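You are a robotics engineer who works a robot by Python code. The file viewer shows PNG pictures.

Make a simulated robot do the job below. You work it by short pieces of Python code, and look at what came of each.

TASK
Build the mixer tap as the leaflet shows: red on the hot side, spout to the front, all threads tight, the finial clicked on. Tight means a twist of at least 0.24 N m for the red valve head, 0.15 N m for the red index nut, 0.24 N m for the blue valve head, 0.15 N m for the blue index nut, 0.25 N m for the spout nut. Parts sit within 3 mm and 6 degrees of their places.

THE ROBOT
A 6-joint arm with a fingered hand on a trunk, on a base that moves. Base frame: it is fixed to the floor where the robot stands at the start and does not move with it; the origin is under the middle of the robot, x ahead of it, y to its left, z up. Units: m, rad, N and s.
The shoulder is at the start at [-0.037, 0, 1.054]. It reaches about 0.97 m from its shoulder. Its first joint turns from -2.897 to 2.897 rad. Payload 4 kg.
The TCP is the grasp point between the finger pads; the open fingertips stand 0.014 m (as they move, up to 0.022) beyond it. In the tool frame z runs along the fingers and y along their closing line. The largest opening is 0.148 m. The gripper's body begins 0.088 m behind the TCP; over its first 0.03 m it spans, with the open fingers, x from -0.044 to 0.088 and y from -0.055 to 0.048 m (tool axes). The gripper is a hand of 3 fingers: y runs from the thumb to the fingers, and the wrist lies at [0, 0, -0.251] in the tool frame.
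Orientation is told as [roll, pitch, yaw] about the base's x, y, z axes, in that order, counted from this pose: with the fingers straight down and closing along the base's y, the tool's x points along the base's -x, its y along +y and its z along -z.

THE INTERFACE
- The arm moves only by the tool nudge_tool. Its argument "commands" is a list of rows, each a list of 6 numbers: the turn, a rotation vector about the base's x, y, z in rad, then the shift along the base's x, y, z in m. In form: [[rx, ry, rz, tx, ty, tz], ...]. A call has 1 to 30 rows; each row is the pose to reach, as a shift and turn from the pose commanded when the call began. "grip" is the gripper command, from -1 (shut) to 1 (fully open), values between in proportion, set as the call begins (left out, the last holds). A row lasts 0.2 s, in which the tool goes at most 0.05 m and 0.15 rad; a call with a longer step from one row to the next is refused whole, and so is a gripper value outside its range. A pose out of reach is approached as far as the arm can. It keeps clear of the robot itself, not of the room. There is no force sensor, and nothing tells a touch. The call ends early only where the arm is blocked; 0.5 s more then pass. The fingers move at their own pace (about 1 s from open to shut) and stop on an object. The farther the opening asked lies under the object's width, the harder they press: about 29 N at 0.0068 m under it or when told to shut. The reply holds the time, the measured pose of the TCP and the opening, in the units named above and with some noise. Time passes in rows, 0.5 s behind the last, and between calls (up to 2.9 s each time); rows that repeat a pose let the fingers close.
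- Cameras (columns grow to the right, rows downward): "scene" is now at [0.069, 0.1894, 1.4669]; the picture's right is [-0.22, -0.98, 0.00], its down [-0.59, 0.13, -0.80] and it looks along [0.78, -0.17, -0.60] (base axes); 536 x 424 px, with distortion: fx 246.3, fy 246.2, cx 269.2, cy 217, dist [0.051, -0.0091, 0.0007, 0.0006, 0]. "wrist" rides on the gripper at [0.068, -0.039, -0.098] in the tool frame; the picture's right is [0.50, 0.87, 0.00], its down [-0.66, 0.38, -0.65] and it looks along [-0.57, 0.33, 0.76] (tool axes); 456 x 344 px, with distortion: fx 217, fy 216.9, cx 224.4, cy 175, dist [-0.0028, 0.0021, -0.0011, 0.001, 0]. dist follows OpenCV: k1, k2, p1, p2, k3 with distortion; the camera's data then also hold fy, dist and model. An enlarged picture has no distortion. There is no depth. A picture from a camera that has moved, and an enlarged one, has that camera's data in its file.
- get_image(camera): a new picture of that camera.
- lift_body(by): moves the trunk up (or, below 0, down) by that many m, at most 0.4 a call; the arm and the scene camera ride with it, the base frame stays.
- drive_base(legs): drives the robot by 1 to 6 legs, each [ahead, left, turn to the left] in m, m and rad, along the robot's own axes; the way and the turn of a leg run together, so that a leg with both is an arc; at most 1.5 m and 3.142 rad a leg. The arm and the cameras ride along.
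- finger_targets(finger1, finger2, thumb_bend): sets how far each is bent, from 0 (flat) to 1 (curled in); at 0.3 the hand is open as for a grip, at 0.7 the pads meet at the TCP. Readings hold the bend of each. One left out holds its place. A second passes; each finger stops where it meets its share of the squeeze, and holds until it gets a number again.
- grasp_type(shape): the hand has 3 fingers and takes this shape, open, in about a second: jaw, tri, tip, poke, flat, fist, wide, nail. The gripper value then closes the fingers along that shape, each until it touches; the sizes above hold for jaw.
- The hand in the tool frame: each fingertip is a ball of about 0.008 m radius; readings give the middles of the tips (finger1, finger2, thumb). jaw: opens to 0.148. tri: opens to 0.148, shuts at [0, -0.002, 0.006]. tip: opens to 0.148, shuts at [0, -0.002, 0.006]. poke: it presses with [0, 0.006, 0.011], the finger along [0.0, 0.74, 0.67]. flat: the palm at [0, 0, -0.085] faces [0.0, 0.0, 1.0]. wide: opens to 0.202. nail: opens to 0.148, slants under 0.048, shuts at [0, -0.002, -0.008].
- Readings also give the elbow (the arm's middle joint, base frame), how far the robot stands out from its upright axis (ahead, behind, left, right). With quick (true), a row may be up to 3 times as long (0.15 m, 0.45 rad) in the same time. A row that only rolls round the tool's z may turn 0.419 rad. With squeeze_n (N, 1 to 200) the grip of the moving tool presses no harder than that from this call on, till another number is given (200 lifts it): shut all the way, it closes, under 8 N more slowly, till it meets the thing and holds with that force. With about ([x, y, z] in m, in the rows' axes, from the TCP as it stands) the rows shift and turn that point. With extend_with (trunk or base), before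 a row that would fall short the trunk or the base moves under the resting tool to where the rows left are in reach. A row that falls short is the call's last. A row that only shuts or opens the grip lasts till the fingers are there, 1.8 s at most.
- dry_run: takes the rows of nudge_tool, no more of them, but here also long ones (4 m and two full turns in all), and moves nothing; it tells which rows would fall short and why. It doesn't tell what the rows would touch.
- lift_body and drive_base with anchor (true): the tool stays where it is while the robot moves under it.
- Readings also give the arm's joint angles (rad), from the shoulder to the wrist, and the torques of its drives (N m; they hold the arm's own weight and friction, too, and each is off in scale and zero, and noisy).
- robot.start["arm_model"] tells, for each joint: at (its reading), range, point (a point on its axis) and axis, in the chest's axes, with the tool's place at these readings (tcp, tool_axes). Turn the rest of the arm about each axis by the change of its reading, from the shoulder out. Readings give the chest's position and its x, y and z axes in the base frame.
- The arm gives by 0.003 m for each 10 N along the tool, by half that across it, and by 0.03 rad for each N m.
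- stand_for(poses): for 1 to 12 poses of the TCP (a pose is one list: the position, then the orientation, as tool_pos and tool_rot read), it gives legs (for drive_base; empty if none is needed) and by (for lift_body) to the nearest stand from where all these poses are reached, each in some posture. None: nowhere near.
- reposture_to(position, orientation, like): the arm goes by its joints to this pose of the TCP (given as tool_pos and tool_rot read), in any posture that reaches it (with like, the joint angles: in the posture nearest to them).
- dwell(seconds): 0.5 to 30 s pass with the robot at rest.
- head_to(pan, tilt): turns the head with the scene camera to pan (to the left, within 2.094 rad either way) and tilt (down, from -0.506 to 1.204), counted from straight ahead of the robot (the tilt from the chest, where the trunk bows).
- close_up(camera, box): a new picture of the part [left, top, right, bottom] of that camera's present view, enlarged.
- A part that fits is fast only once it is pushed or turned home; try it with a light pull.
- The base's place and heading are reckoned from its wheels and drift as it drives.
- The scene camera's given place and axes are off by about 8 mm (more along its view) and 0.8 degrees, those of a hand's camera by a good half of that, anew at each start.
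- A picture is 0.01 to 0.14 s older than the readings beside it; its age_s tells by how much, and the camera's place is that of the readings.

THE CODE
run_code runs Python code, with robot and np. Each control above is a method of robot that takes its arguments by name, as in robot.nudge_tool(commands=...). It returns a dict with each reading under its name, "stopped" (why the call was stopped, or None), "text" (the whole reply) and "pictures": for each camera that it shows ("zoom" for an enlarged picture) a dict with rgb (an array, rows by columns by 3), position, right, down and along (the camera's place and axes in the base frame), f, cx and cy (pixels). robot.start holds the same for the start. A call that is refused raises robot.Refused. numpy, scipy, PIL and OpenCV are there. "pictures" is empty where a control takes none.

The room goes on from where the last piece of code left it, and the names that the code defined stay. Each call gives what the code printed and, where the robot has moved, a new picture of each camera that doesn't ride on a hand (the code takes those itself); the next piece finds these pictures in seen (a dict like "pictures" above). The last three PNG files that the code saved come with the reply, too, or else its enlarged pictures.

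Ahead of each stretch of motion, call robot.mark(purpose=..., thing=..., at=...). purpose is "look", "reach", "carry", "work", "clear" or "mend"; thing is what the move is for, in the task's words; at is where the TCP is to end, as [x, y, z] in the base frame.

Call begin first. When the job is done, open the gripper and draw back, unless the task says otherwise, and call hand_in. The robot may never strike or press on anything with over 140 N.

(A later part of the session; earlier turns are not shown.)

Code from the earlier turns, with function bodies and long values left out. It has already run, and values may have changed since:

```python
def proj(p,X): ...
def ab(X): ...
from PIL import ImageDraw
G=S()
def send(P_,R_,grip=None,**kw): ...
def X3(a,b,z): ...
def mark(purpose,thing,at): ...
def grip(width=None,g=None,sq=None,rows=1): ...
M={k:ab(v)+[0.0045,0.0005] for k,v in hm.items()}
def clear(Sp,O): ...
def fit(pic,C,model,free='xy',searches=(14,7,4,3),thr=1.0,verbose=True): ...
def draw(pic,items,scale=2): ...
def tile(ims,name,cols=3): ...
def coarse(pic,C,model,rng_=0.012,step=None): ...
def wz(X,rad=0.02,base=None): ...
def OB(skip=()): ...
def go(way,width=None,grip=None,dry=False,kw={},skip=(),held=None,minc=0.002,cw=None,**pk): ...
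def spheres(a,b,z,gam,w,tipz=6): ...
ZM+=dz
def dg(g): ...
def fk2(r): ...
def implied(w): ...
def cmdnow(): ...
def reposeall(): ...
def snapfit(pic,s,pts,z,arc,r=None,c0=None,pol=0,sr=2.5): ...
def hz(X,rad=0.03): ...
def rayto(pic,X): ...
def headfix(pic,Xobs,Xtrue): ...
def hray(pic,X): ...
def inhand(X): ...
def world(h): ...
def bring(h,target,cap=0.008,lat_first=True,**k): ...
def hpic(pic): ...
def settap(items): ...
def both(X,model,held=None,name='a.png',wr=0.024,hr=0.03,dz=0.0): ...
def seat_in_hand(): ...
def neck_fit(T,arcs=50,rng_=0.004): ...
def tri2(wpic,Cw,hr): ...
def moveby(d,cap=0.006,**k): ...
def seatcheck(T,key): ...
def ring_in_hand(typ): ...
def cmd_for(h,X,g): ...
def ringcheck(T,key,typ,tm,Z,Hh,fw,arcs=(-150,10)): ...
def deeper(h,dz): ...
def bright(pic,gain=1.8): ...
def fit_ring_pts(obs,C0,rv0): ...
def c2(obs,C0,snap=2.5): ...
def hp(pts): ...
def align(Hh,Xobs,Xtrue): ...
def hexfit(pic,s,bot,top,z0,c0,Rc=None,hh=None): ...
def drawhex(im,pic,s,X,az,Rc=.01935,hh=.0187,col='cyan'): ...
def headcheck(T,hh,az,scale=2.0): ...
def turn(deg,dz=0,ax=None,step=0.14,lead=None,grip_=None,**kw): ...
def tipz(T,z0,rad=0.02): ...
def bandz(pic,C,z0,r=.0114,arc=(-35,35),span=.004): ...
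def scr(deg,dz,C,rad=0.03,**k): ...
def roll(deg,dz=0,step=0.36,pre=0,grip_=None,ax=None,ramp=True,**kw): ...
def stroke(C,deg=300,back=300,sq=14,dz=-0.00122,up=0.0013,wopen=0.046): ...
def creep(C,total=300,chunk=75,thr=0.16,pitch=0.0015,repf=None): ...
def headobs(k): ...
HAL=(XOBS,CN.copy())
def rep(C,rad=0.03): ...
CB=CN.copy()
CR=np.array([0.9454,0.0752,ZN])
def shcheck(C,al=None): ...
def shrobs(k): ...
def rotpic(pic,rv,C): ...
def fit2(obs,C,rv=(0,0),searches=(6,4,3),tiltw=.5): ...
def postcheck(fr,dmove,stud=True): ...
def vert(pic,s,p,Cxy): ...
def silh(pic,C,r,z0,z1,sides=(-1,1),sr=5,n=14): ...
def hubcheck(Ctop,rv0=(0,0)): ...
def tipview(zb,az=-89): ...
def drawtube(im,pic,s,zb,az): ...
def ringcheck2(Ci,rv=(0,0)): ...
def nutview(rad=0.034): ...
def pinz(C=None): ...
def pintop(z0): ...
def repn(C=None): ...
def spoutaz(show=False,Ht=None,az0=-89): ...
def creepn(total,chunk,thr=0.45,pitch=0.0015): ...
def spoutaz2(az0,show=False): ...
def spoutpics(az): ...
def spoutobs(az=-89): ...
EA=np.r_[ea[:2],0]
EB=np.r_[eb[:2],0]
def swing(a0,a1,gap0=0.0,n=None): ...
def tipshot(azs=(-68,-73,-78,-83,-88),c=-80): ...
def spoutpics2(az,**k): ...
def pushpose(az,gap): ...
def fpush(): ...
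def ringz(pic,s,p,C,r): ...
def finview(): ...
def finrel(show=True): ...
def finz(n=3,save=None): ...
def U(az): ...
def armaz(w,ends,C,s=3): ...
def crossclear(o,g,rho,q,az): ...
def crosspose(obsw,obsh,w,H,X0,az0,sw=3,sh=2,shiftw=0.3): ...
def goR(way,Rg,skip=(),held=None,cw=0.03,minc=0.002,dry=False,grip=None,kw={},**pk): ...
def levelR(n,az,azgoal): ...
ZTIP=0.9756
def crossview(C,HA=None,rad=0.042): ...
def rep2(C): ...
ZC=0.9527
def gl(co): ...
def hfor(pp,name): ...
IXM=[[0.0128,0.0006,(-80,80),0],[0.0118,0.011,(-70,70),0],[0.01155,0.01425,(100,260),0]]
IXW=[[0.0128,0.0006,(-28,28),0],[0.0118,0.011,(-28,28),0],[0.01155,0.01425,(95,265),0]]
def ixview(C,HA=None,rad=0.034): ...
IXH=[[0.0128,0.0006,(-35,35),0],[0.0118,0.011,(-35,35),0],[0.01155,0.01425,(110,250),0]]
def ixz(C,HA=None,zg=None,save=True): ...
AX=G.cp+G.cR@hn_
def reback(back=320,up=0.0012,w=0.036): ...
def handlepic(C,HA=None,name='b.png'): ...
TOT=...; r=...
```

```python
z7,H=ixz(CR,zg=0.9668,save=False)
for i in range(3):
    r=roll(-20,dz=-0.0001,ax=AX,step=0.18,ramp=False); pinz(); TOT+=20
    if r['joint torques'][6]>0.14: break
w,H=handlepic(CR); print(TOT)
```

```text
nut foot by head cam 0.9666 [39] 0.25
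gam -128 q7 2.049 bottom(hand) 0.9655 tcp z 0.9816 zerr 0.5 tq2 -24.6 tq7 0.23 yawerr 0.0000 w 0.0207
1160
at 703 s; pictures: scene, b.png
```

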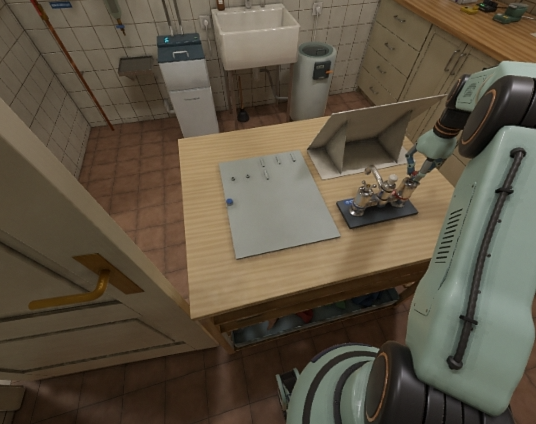

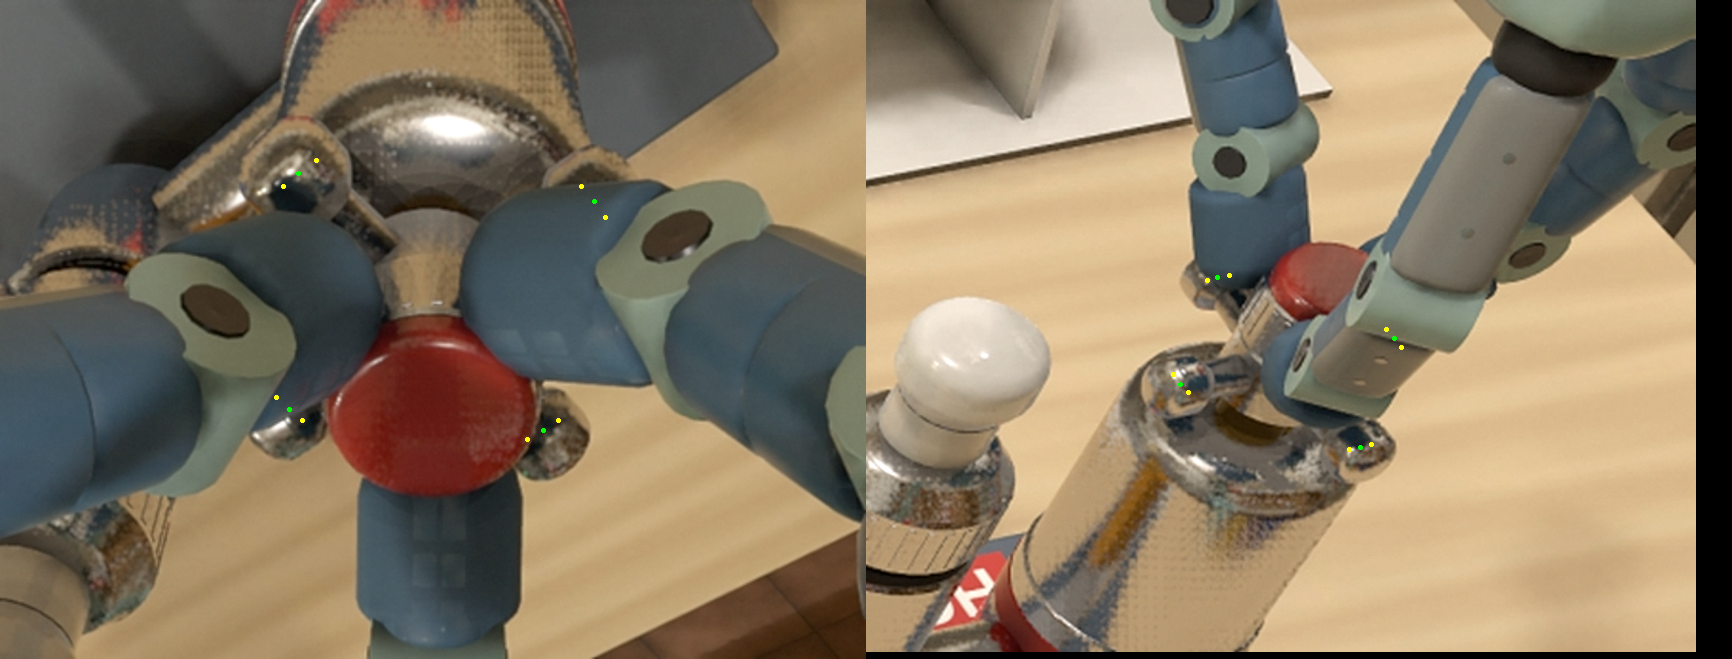

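```python
r=roll(-10,dz=0,ax=AX,step=0.18,ramp=False); pinz(); TOT+=10
w,H=handlepic(CR); print(TOT)
```

```text
gam -138 q7 2.215 bottom(hand) 0.9651 tcp z 0.9806 zerr -0.5 tq2 -24.8 tq7 0.34 yawerr 0.0035 w 0.0204
1170
at 704 s; pictures: scene, b.png
```

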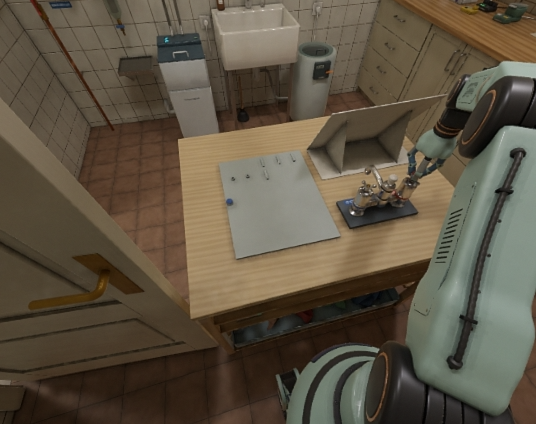

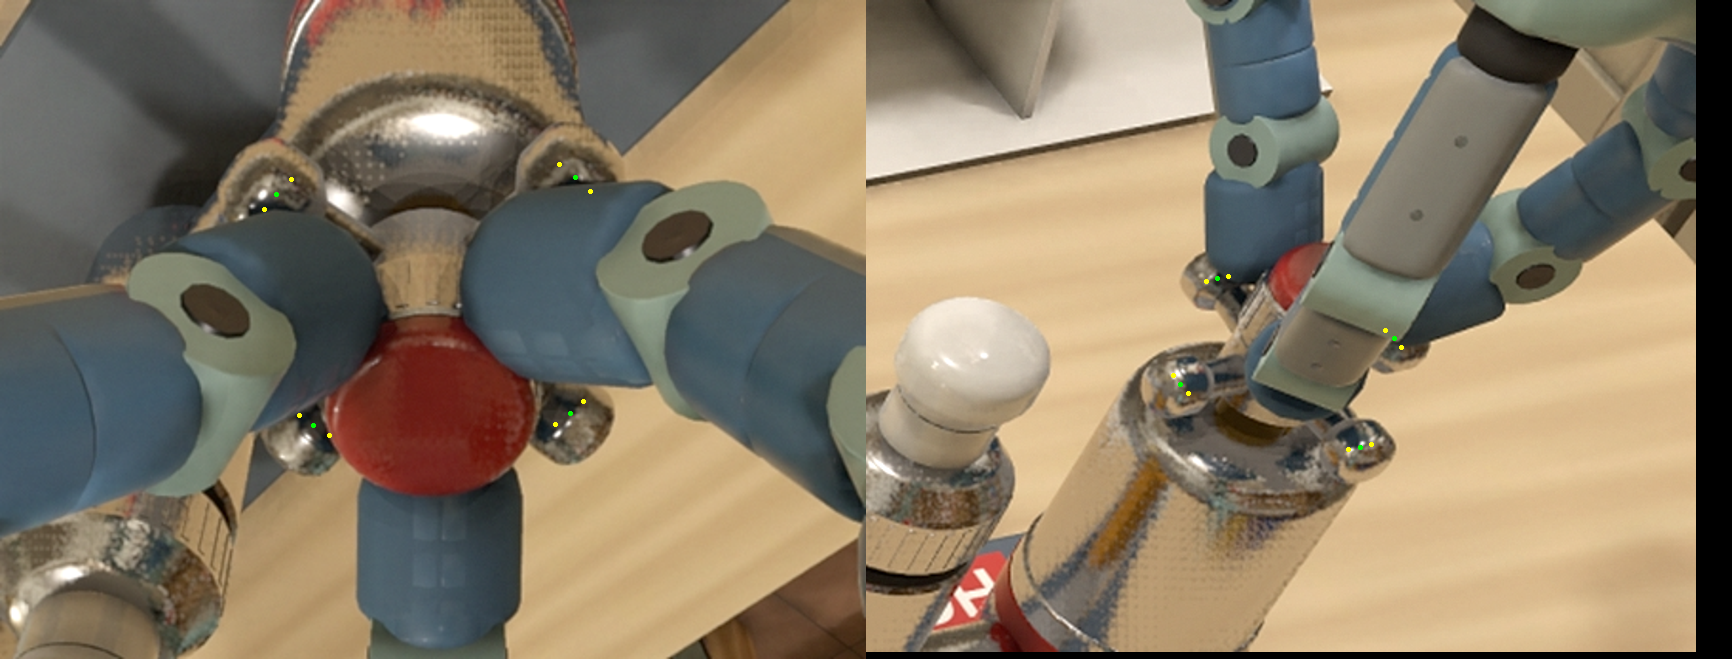

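```python
g_=robot.get_image(camera='wrist'); print([k for k in g_.keys()])
if 'joint torques' in g_: print([robot.get_image(camera='wrist')['joint torques'][6] for i in range(8)])
fr=[l['joint torques'][6] for l in G.log[-60:] if 'joint torques' in l]; print(np.round(fr,2))
```

```text
['stopped', 'text', 'taken', 'pictures']
[ 0.03 -0.01  0.03 -0.03  0.   -0.05 -0.02 -0.03 -0.01 -0.03  0.09 -0.07 -0.04  0.02 -0.01  0.01 -0.03 -0.01 -0.03  0.    0.02  0.   -0.02 -0.06 -0.03 -0.08
  0.01  0.04 -0.05 -0.05  0.02  0.07  0.01  0.01  0.03 -0.03  0.   -0.05  0.03  0.02 -0.05 -0.04 -0.02 -0.02 -0.08  0.04 -0.01  0.02  0.   -0.05 -0.02  0.09
 -0.02  0.09 -0.01  0.02 -0.03  0.08  0.23  0.34]
at 704 s; pictures: none, as the robot has not moved
```

```python
mark('clear','red index nut',[G.cp[0],G.cp[1],1.015])
r=grip(width=0.038,sq=20); print(r['joint torques'])
zf,H=ixz(CR,zg=0.9666)
qbl=np.array([0.870,0.461]); T=X3(*qbl,ZM+0.05)
mark('reach','blue index nut',X3(*qbl,ZM+0.0165))
r=go([([G.cp[0],G.cp[1],1.02],0.016),(X3(0.47,0.585,1.02),0.045),(X3(0.75,0.50,0.99),0.045),(X3(*qbl,0.93),0.04),(T,0.025)],dyaw=dg(15),yaw_seg=[1,2,3],cw=0.038,blend=0.016,skip=('tapred','cross_hot'))
G.extra+=[('ix_hot',*ab(CR),0.013,0.982)]
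CIX=X3(*qbl,ZM); w=wz(CIX+[0,0,.008],0.026)
c=coarse(w,CIX,IXM,rng_=0.007); f=fit(w,c,IXM,'xy',searches=(6,4,3),verbose=False); print(ab(f['C']),f['n'],f['rms'])
draw(bright(w,1.4),[(f['C'],IXM)],2).save('a.png')
```

```text
[1.4, -21.83, 0.7, -7.01, 0.04, 0.04, -0.03]
nut foot by head cam 0.9650 [26] 0.65
rows 25 clear 15.0 mm ('finial_on', 4) 
[0.8688 0.4629] [42, 45, 41] 0.6141170980079295
at 711 s; pictures: scene, b.png, a.png
```

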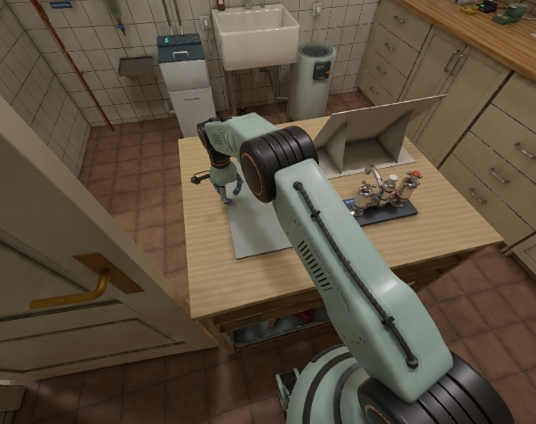

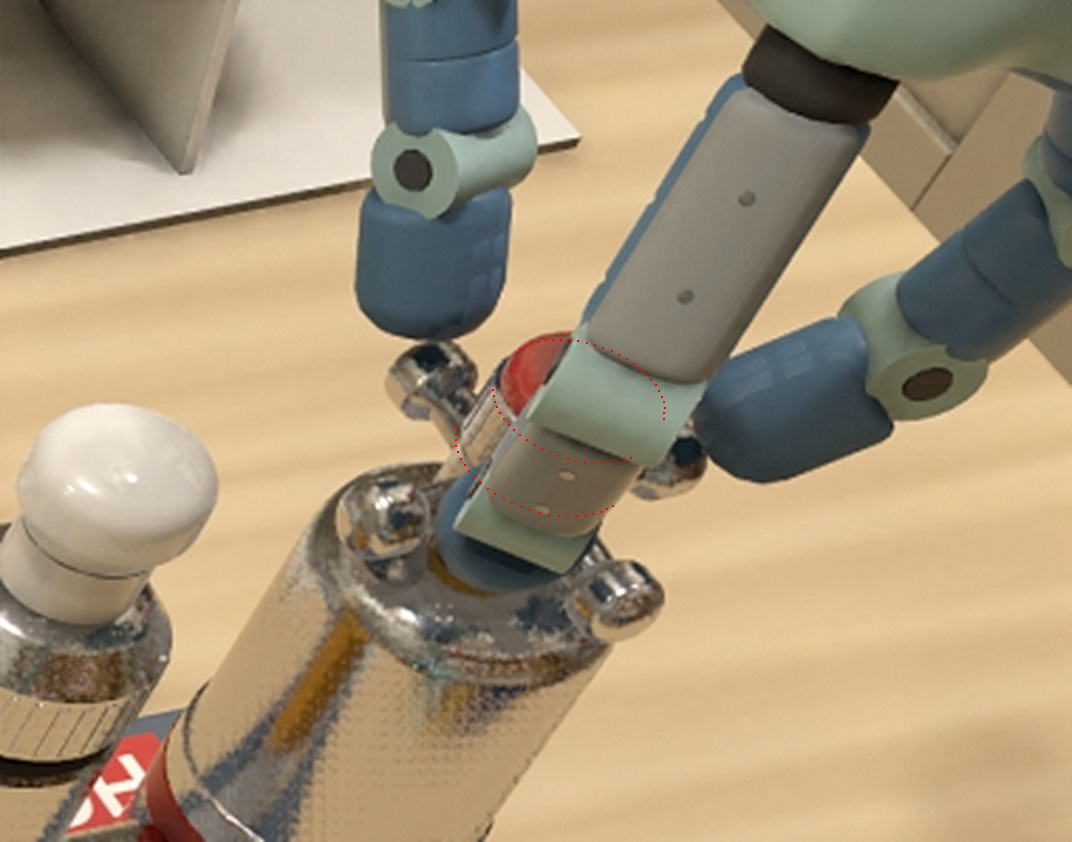

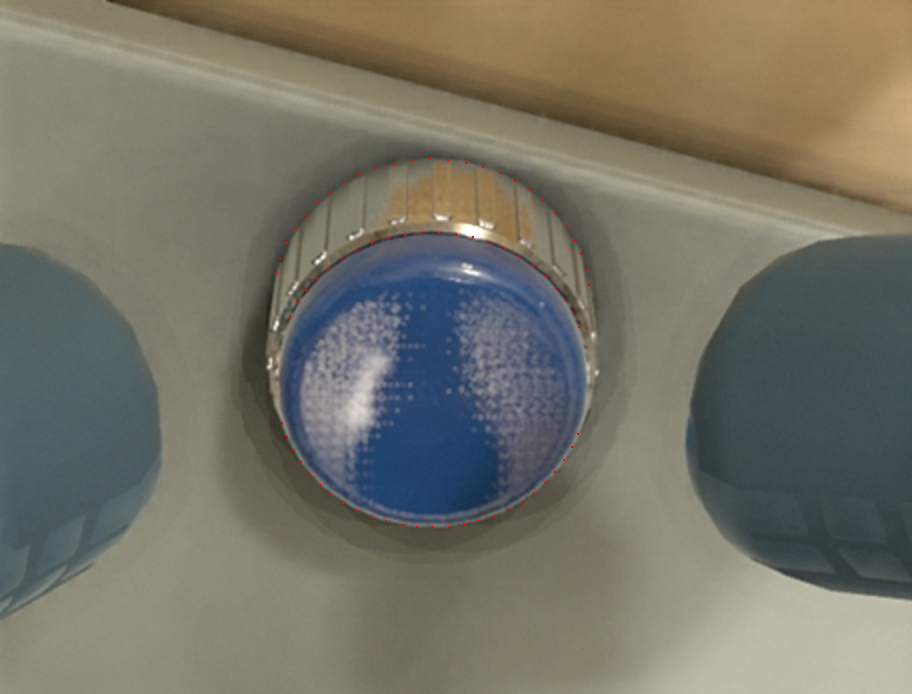

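```python
qbl=ab(f['C']); M['bluenut']=qbl; CIX=X3(*qbl,ZM); off=cmdnow()[0]-G.cp; print(off)
Tg=X3(*qbl,ZM+0.0158)-0.6*off*np.array([1,1,0.5])
mark('reach','blue index nut',Tg)
r=go([(Tg+[0,0,.018],0.012),(Tg,0.007)],cw=0.038,skip=('bluenut','matedge'),blend=0.004)
w=wz(CIX+[0,0,.008],0.024); f=fit(w,CIX,IXM,'xy',searches=(14,8,4,3),verbose=False); h0=inhand(f['C']); print('before',h0*1e3,f['n'],f['rms'])
if np.linalg.norm(h0[:2])<0.0025 and 0.0145<h0[2]<0.018:
    r=grip(g=-1,sq=18); print(r['width'],r['fingertips'])
    w=wz(CIX+[0,0,.008],0.024); f=fit(w,CIX,IXW,'xy',searches=(18,10,4,3),verbose=False); hn_=inhand(f['C']); print('after',hn_*1e3,f['n'],f['rms'])
draw(bright(w,1.4),[(f['C'],IXM)],2).save('a.png')
```

```text
[0.0025 0.0013 0.0022]
rows 5 clear 326.2 mm ('leaflet', 3) 
before [-0.0083  0.9561 16.5777] [46, 40, 43] 0.5985611464109295
0.0218 [[0.0164, 0.0091, 0.0055], [-0.0146, 0.0066, 0.0052], [0.0, -0.0175, 0.0048]]
after [ 0.8001  0.1512 17.2641] [12, 16, 31] 0.604249015927238
at 714 s; pictures: scene, a.png
```

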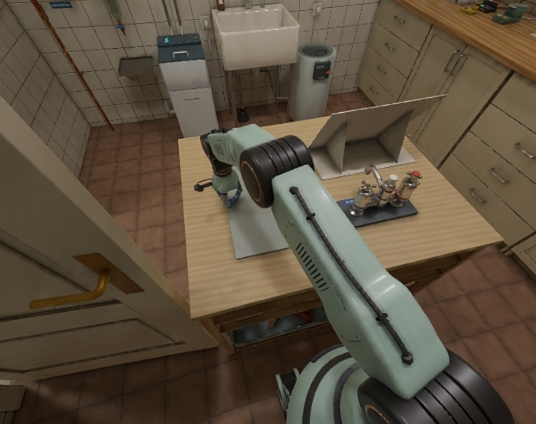

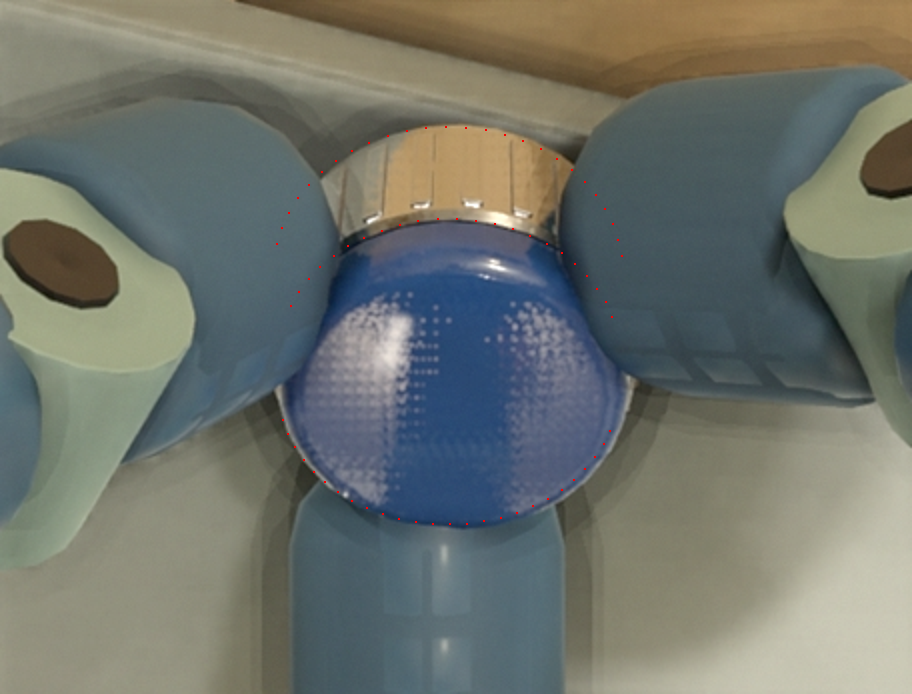

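```python
hn_=np.array([0.0004,0.0004,0.0166])
Tp=cmd_for(hn_,np.r_[CB[:2],ZTIP+0.004],165)-np.array([0.0015,0.0003,0])
mark('carry','blue index nut',cmd_for(hn_,np.r_[CB[:2],0.969],165))
r=go([([G.cp[0],G.cp[1],0.91],0.03),(X3(0.6,0.555,1.014),0.045),([Tp[0],Tp[1],1.014],0.03),(Tp,0.008)],dyaw=dg(165),yaw_seg=[0,1,2],skip=('bluenut','matedge'),held=(0.013,0.0168),cw=0.022,blend=0.02); M.pop('bluenut',None)
X,w,H=ixview(CB,HAL)
F=fit2([(w,IXW),(H,IXH)],X,searches=(8,5,3)); print('nut-tip',(F['C']-np.r_[CB[:2],ZTIP])*1e3,'inhand',inhand(F['C'])*1e3)
```

```text
rows 23 clear 6.3 mm ('tapblue', 22) 
nut-tip [ 1.  -0.4  6.2] off [ 2.5 -0.1  2.2] tq [0.76, -18.8, 0.0, -6.19, -0.02, -0.03, 0.02] 0.0217
C [ 1.0267 -0.0617  0.9829] normal [-0.0192 -0.0023  0.9998] tilt 1.1 inl 147 184 rms 0.52
nut-tip [1.4962 1.4185 7.3432] inhand [ 2.3188  0.3422 15.44  ]
at 719 s; pictures: scene, a.png, b.png
```

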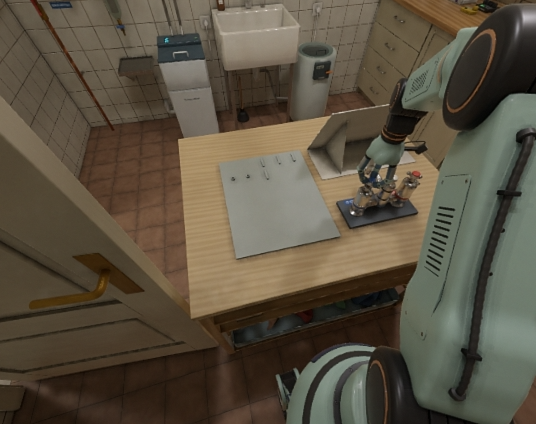

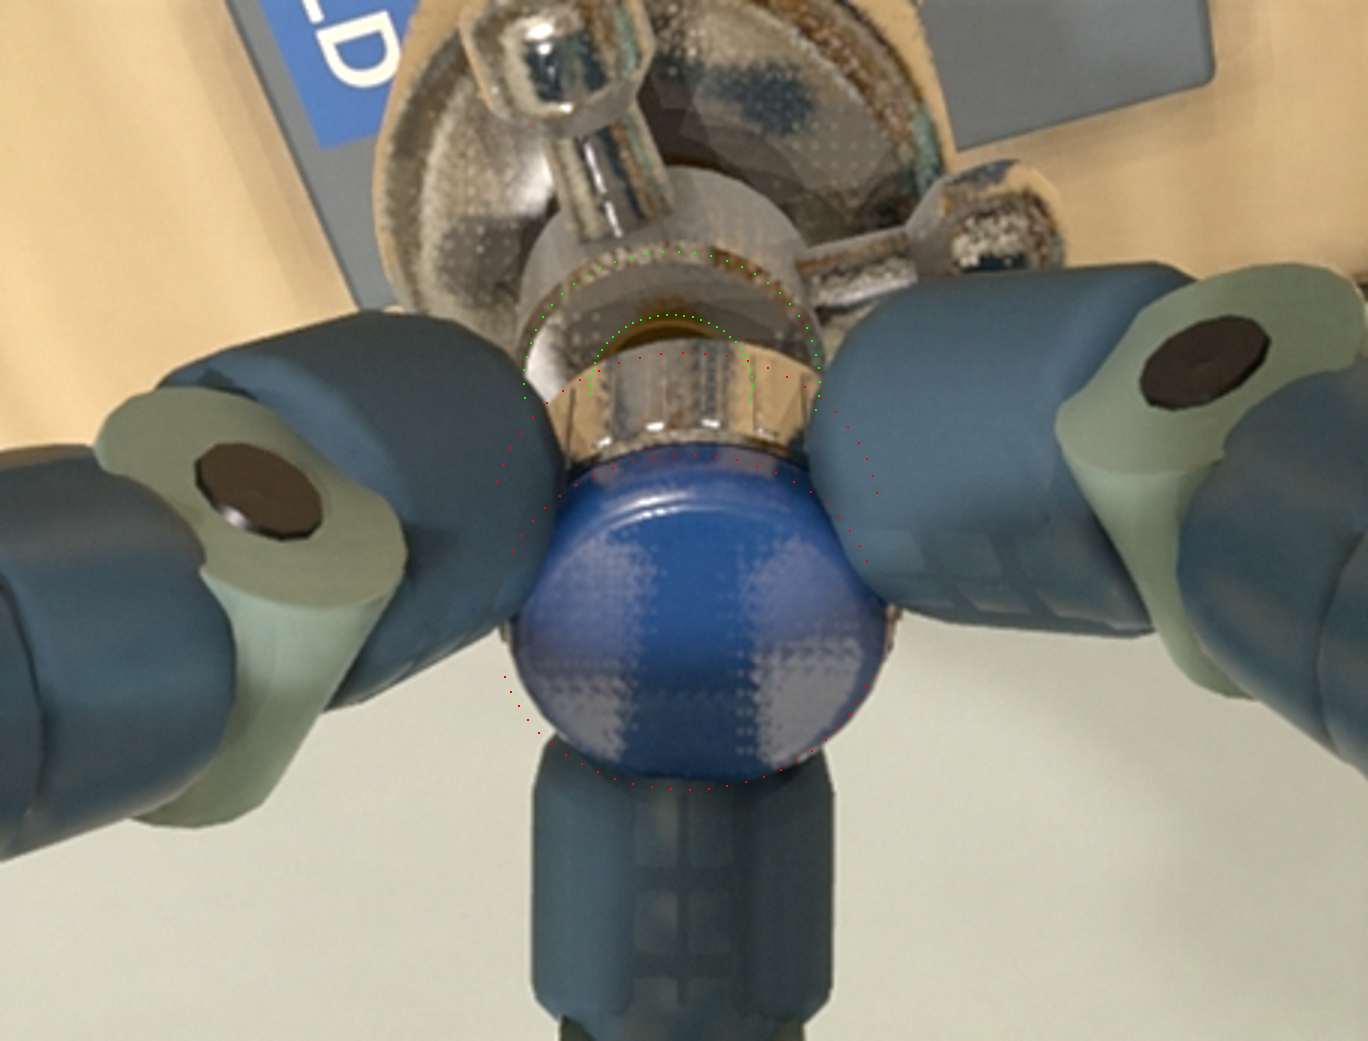

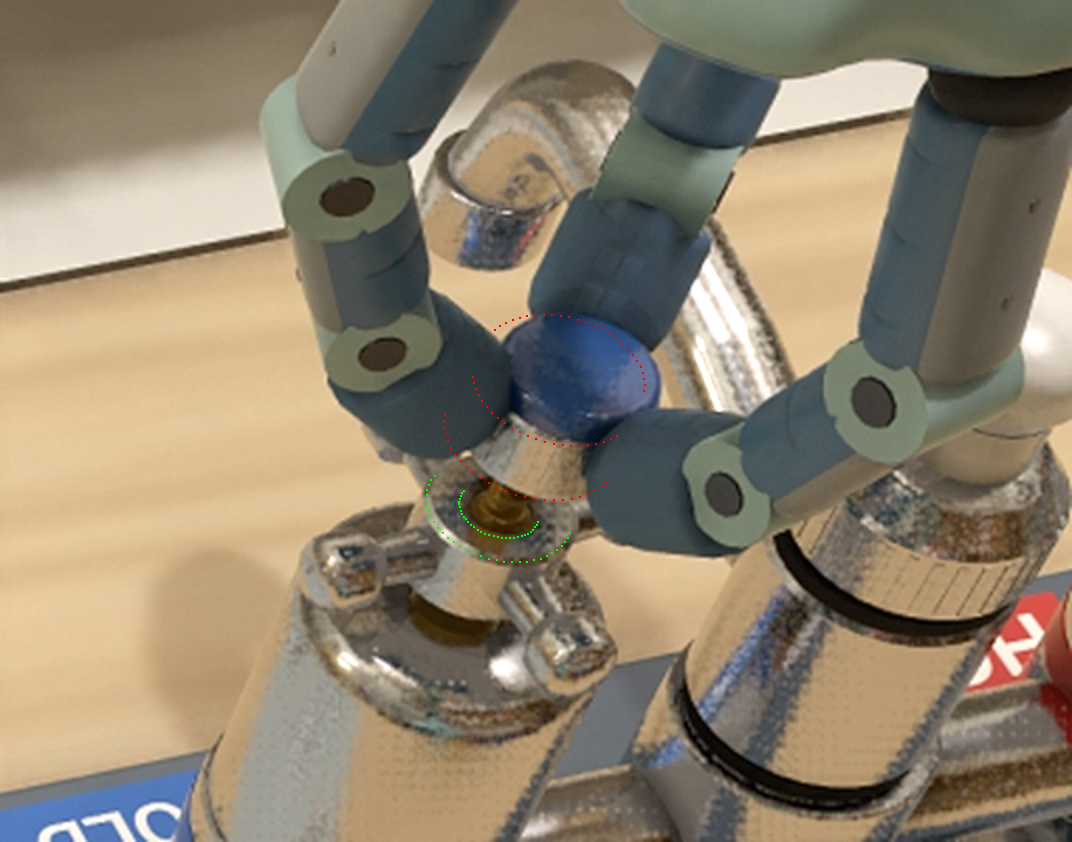

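```python
hn_=inhand(F['C'])
mark('work','blue index nut',cmd_for(hn_,np.r_[CB[:2],0.9657],165))
r=send([G.cp+np.array([-0.0011,-0.0014,-0.0055])*t for t in (0.5,1)],[G.cR]*2)
X,w,H=ixview(CB,HAL)
F=fit2([(w,IXW),(H,IXH)],X,searches=(8,5,3)); dd=F['C']-np.r_[CB[:2],ZTIP]; print('nut-tip',dd*1e3,'inhand',inhand(F['C'])*1e3)
```

```text
nut-tip [ 0.2 -0.3  2.5] off [ 2.3 -0.4  2.8] tq [1.31, -19.2, 0.14, -6.53, -0.07, -0.05, -0.01] 0.0208
C [ 1.0254 -0.0639  0.9773] normal [-0.035   0.0066  0.9994] tilt 2.0 inl 130 183 rms 0.57
nut-tip [ 0.1751 -0.8057  1.7272] inhand [ 1.8657  0.457  16.173 ]
at 720 s; pictures: scene, a.png, b.png
```

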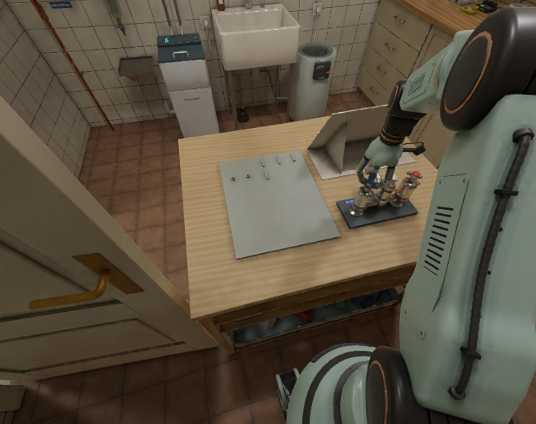

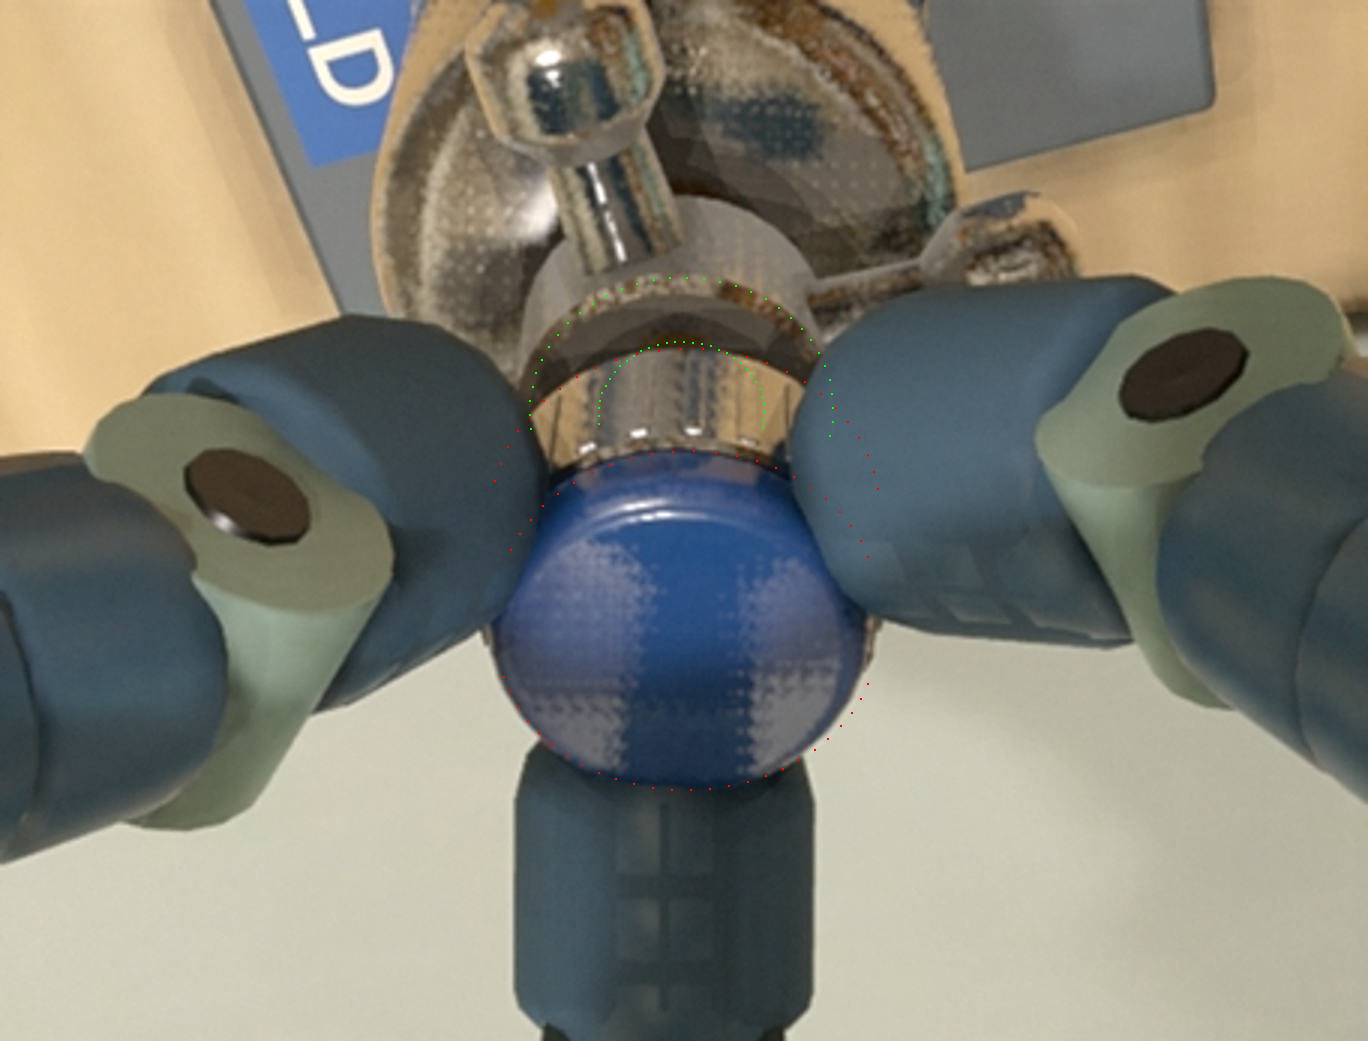

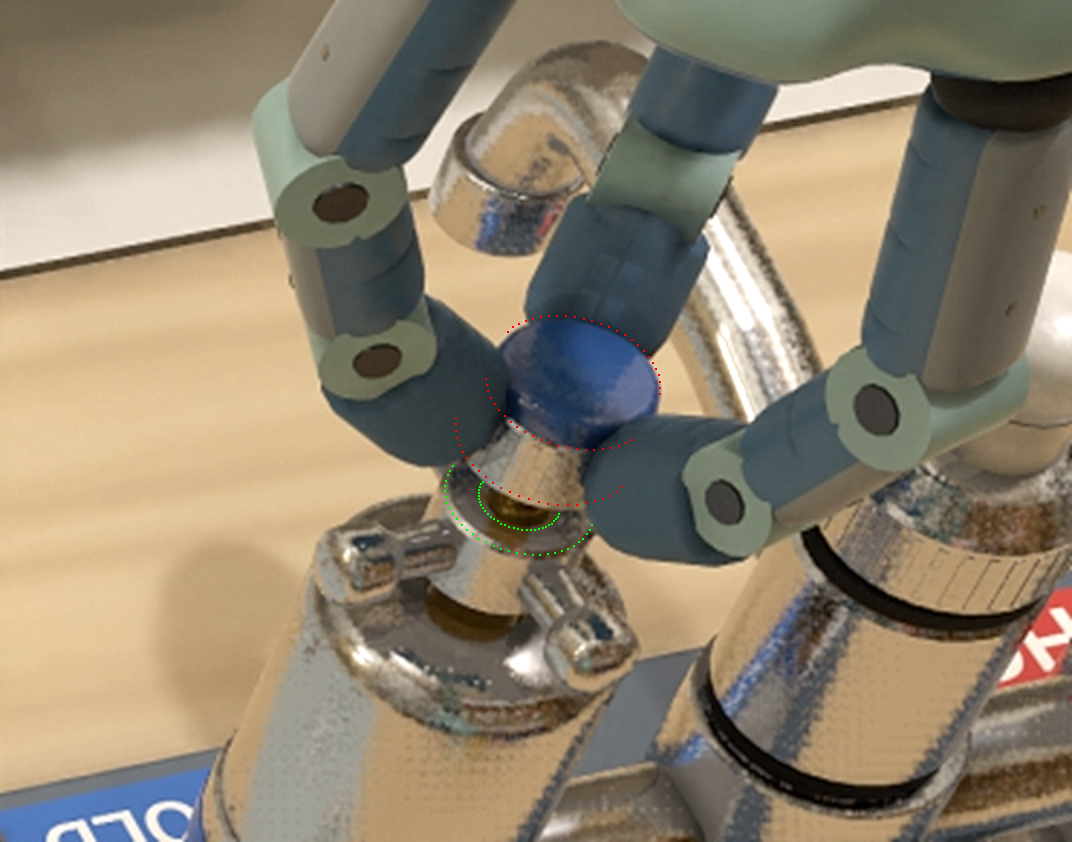

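```python
hn_=np.array([0.0020,0.0004,0.0159])
r=send([G.cp+np.array([0,0.0003,dz]) for dz in (-0.002,-0.0045,-0.0065)],[G.cR]*3); pinz(); za,H=ixz(CB,HAL,save=False)
if za<0.9735:
    r=send([G.cp+np.array([0,0,-(za-0.9695)-0.0013])],[G.cR]); pinz(); zb0,H=ixz(CB,HAL)
X,w,H=ixview(CB,HAL)
```

```text
gam 165 q7 -2.854 bottom(hand) 0.9698 tcp z 0.9848 zerr 0.6 tq2 -19.6 tq7 -0.05 yawerr 0.0044 w 0.0207
nut foot by head cam 0.9703 [40] 0.2
gam 165 q7 -2.855 bottom(hand) 0.9696 tcp z 0.9849 zerr 2.8 tq2 -17.0 tq7 0.00 yawerr 0.0044 w 0.0216
nut foot by head cam 0.9704 [40] 0.25
nut-tip [-0.1  0.5 -6. ] off [2.1 0.4 3.4] tq [0.76, -17.0, 0.42, -4.97, 0.05, 0.29, 0.0] 0.0216
at 721 s; pictures: scene, a.png, b.png
```

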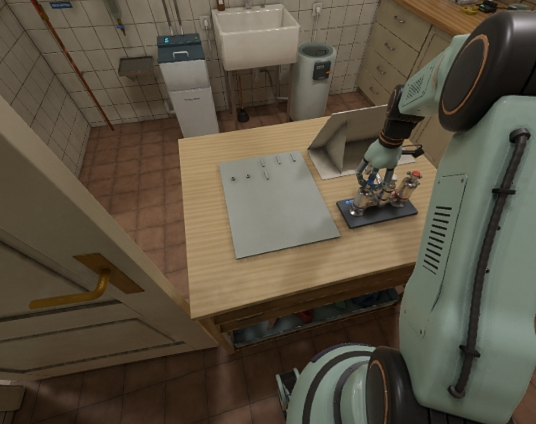

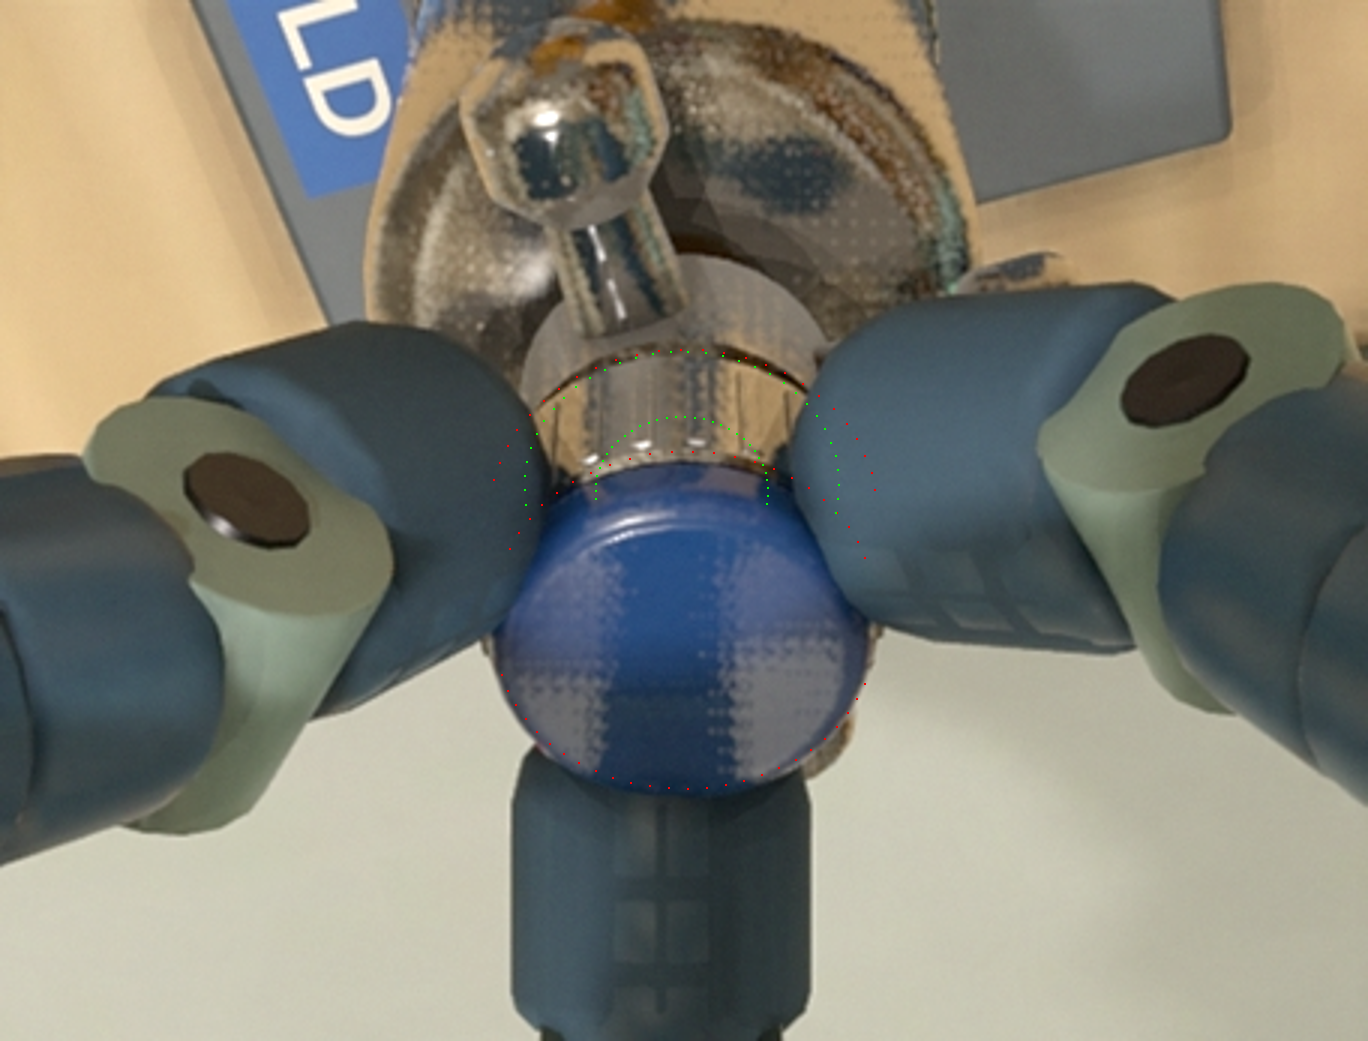

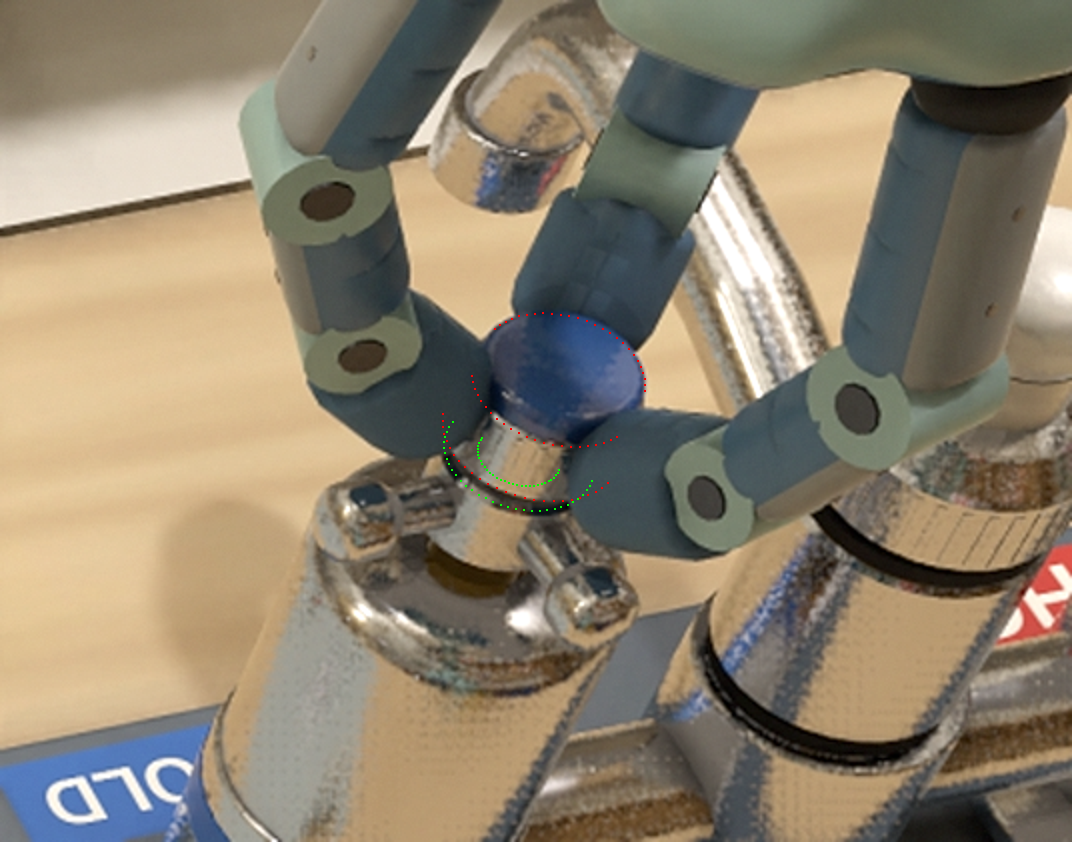

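```python
AX=G.cp+G.cR@hn_; print((AX[:2]-CB[:2])*1e3)
print('clear full circle',min(clear(spheres(*ab(CB),0.9657+0.016,g,0.037,7),OB(('tapblue','cross_cold')))[0] for g in range(0,360,5)))
r=roll(-325,dz=-0.001,ax=AX,step=0.25); pinz(); TOT=325
assert r['joint torques'][6]<0.15
r=reback(back=325,up=0.0014); z3,H=ixz(CB,HAL,zg=0.9694); pinz()
w=wz(np.r_[CB[:2],0.972],0.034); f=fit(w,np.r_[CB[:2],z3-0.0007],IXM,'xy',searches=(10,6,3),verbose=False); print('inhand',inhand(f['C'])*1e3, (f['C'][:2]-CB[:2])*1e3)
draw(bright(w,1.5),[(f['C'],IXM)],2).save('a.png')
```

```text
[-2.1585  0.1379]
clear full circle 0.011969884486353824
gam -160 q7 2.822 bottom(hand) 0.9682 tcp z 0.9834 zerr 2.3 tq2 -17.4 tq7 0.03 yawerr -0.0065 w 0.0206
nut foot by head cam 0.9695 [38] 0.41
gam 165 q7 -2.847 bottom(hand) 0.9694 tcp z 0.9850 zerr 2.5 tq2 -18.6 tq7 0.05 yawerr 0.0014 w 0.0374
inhand [ 0.996   0.9691 16.4953] [ 0.2409 -0.2086]
at 732 s; pictures: scene, b.png, a.png
```

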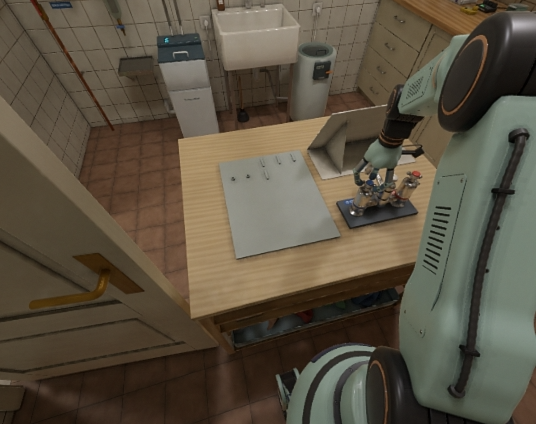

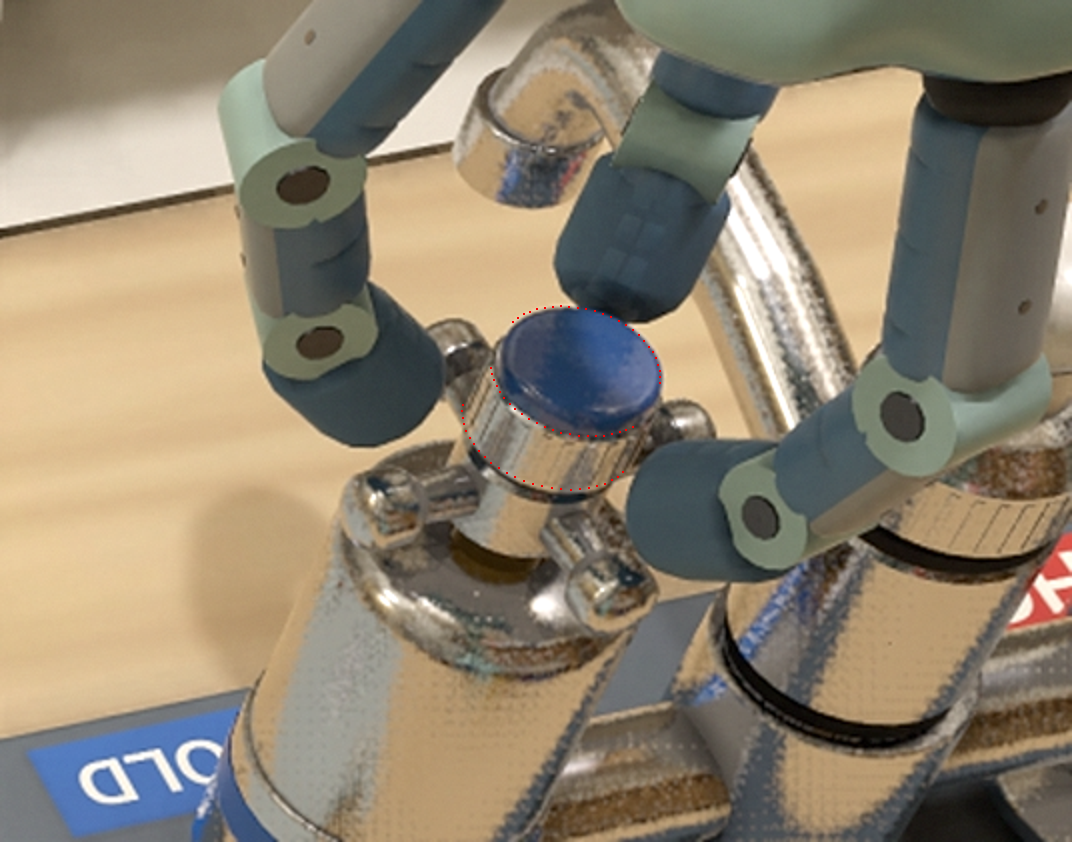

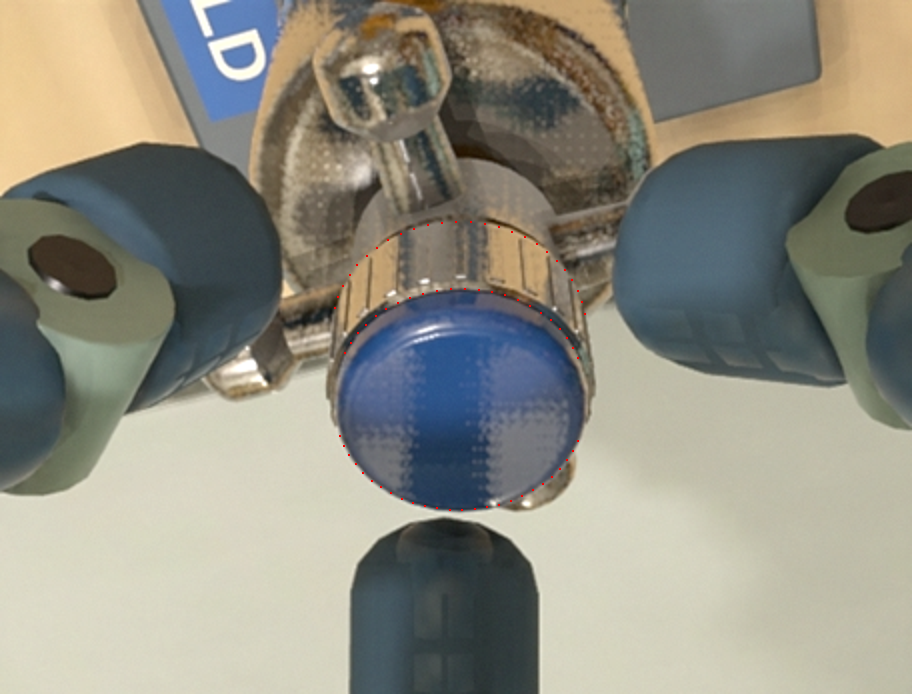

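```python
r=grip(g=-1,sq=14)
r=roll(-325,dz=-0.0013,ax=AX,step=0.25); pinz(); TOT+=325
assert r['joint torques'][6]<0.15
r=reback(back=325,up=0.0005); z4,H=ixz(CB,HAL,zg=0.9686,save=False); pinz()
assert z4<z3-0.0004
r=grip(g=-1,sq=14)
r=roll(-325,dz=-0.0011,ax=AX,step=0.25); pinz(); TOT+=325
w,H=handlepic(CB,HAL); print(TOT)
```

```text
gam -160 q7 2.822 bottom(hand) 0.9670 tcp z 0.9823 zerr 1.1 tq2 -18.5 tq7 0.04 yawerr -0.0005 w 0.0210
nut foot by head cam 0.9686 [39] 0.43
gam 165 q7 -2.850 bottom(hand) 0.9676 tcp z 0.9834 zerr 1.7 tq2 -18.4 tq7 0.04 yawerr 0.0004 w 0.0381
gam -160 q7 2.826 bottom(hand) 0.9664 tcp z 0.9820 zerr 1.4 tq2 -20.0 tq7 -0.06 yawerr -0.0015 w 0.0221
975
at 750 s; pictures: scene, b.png
```

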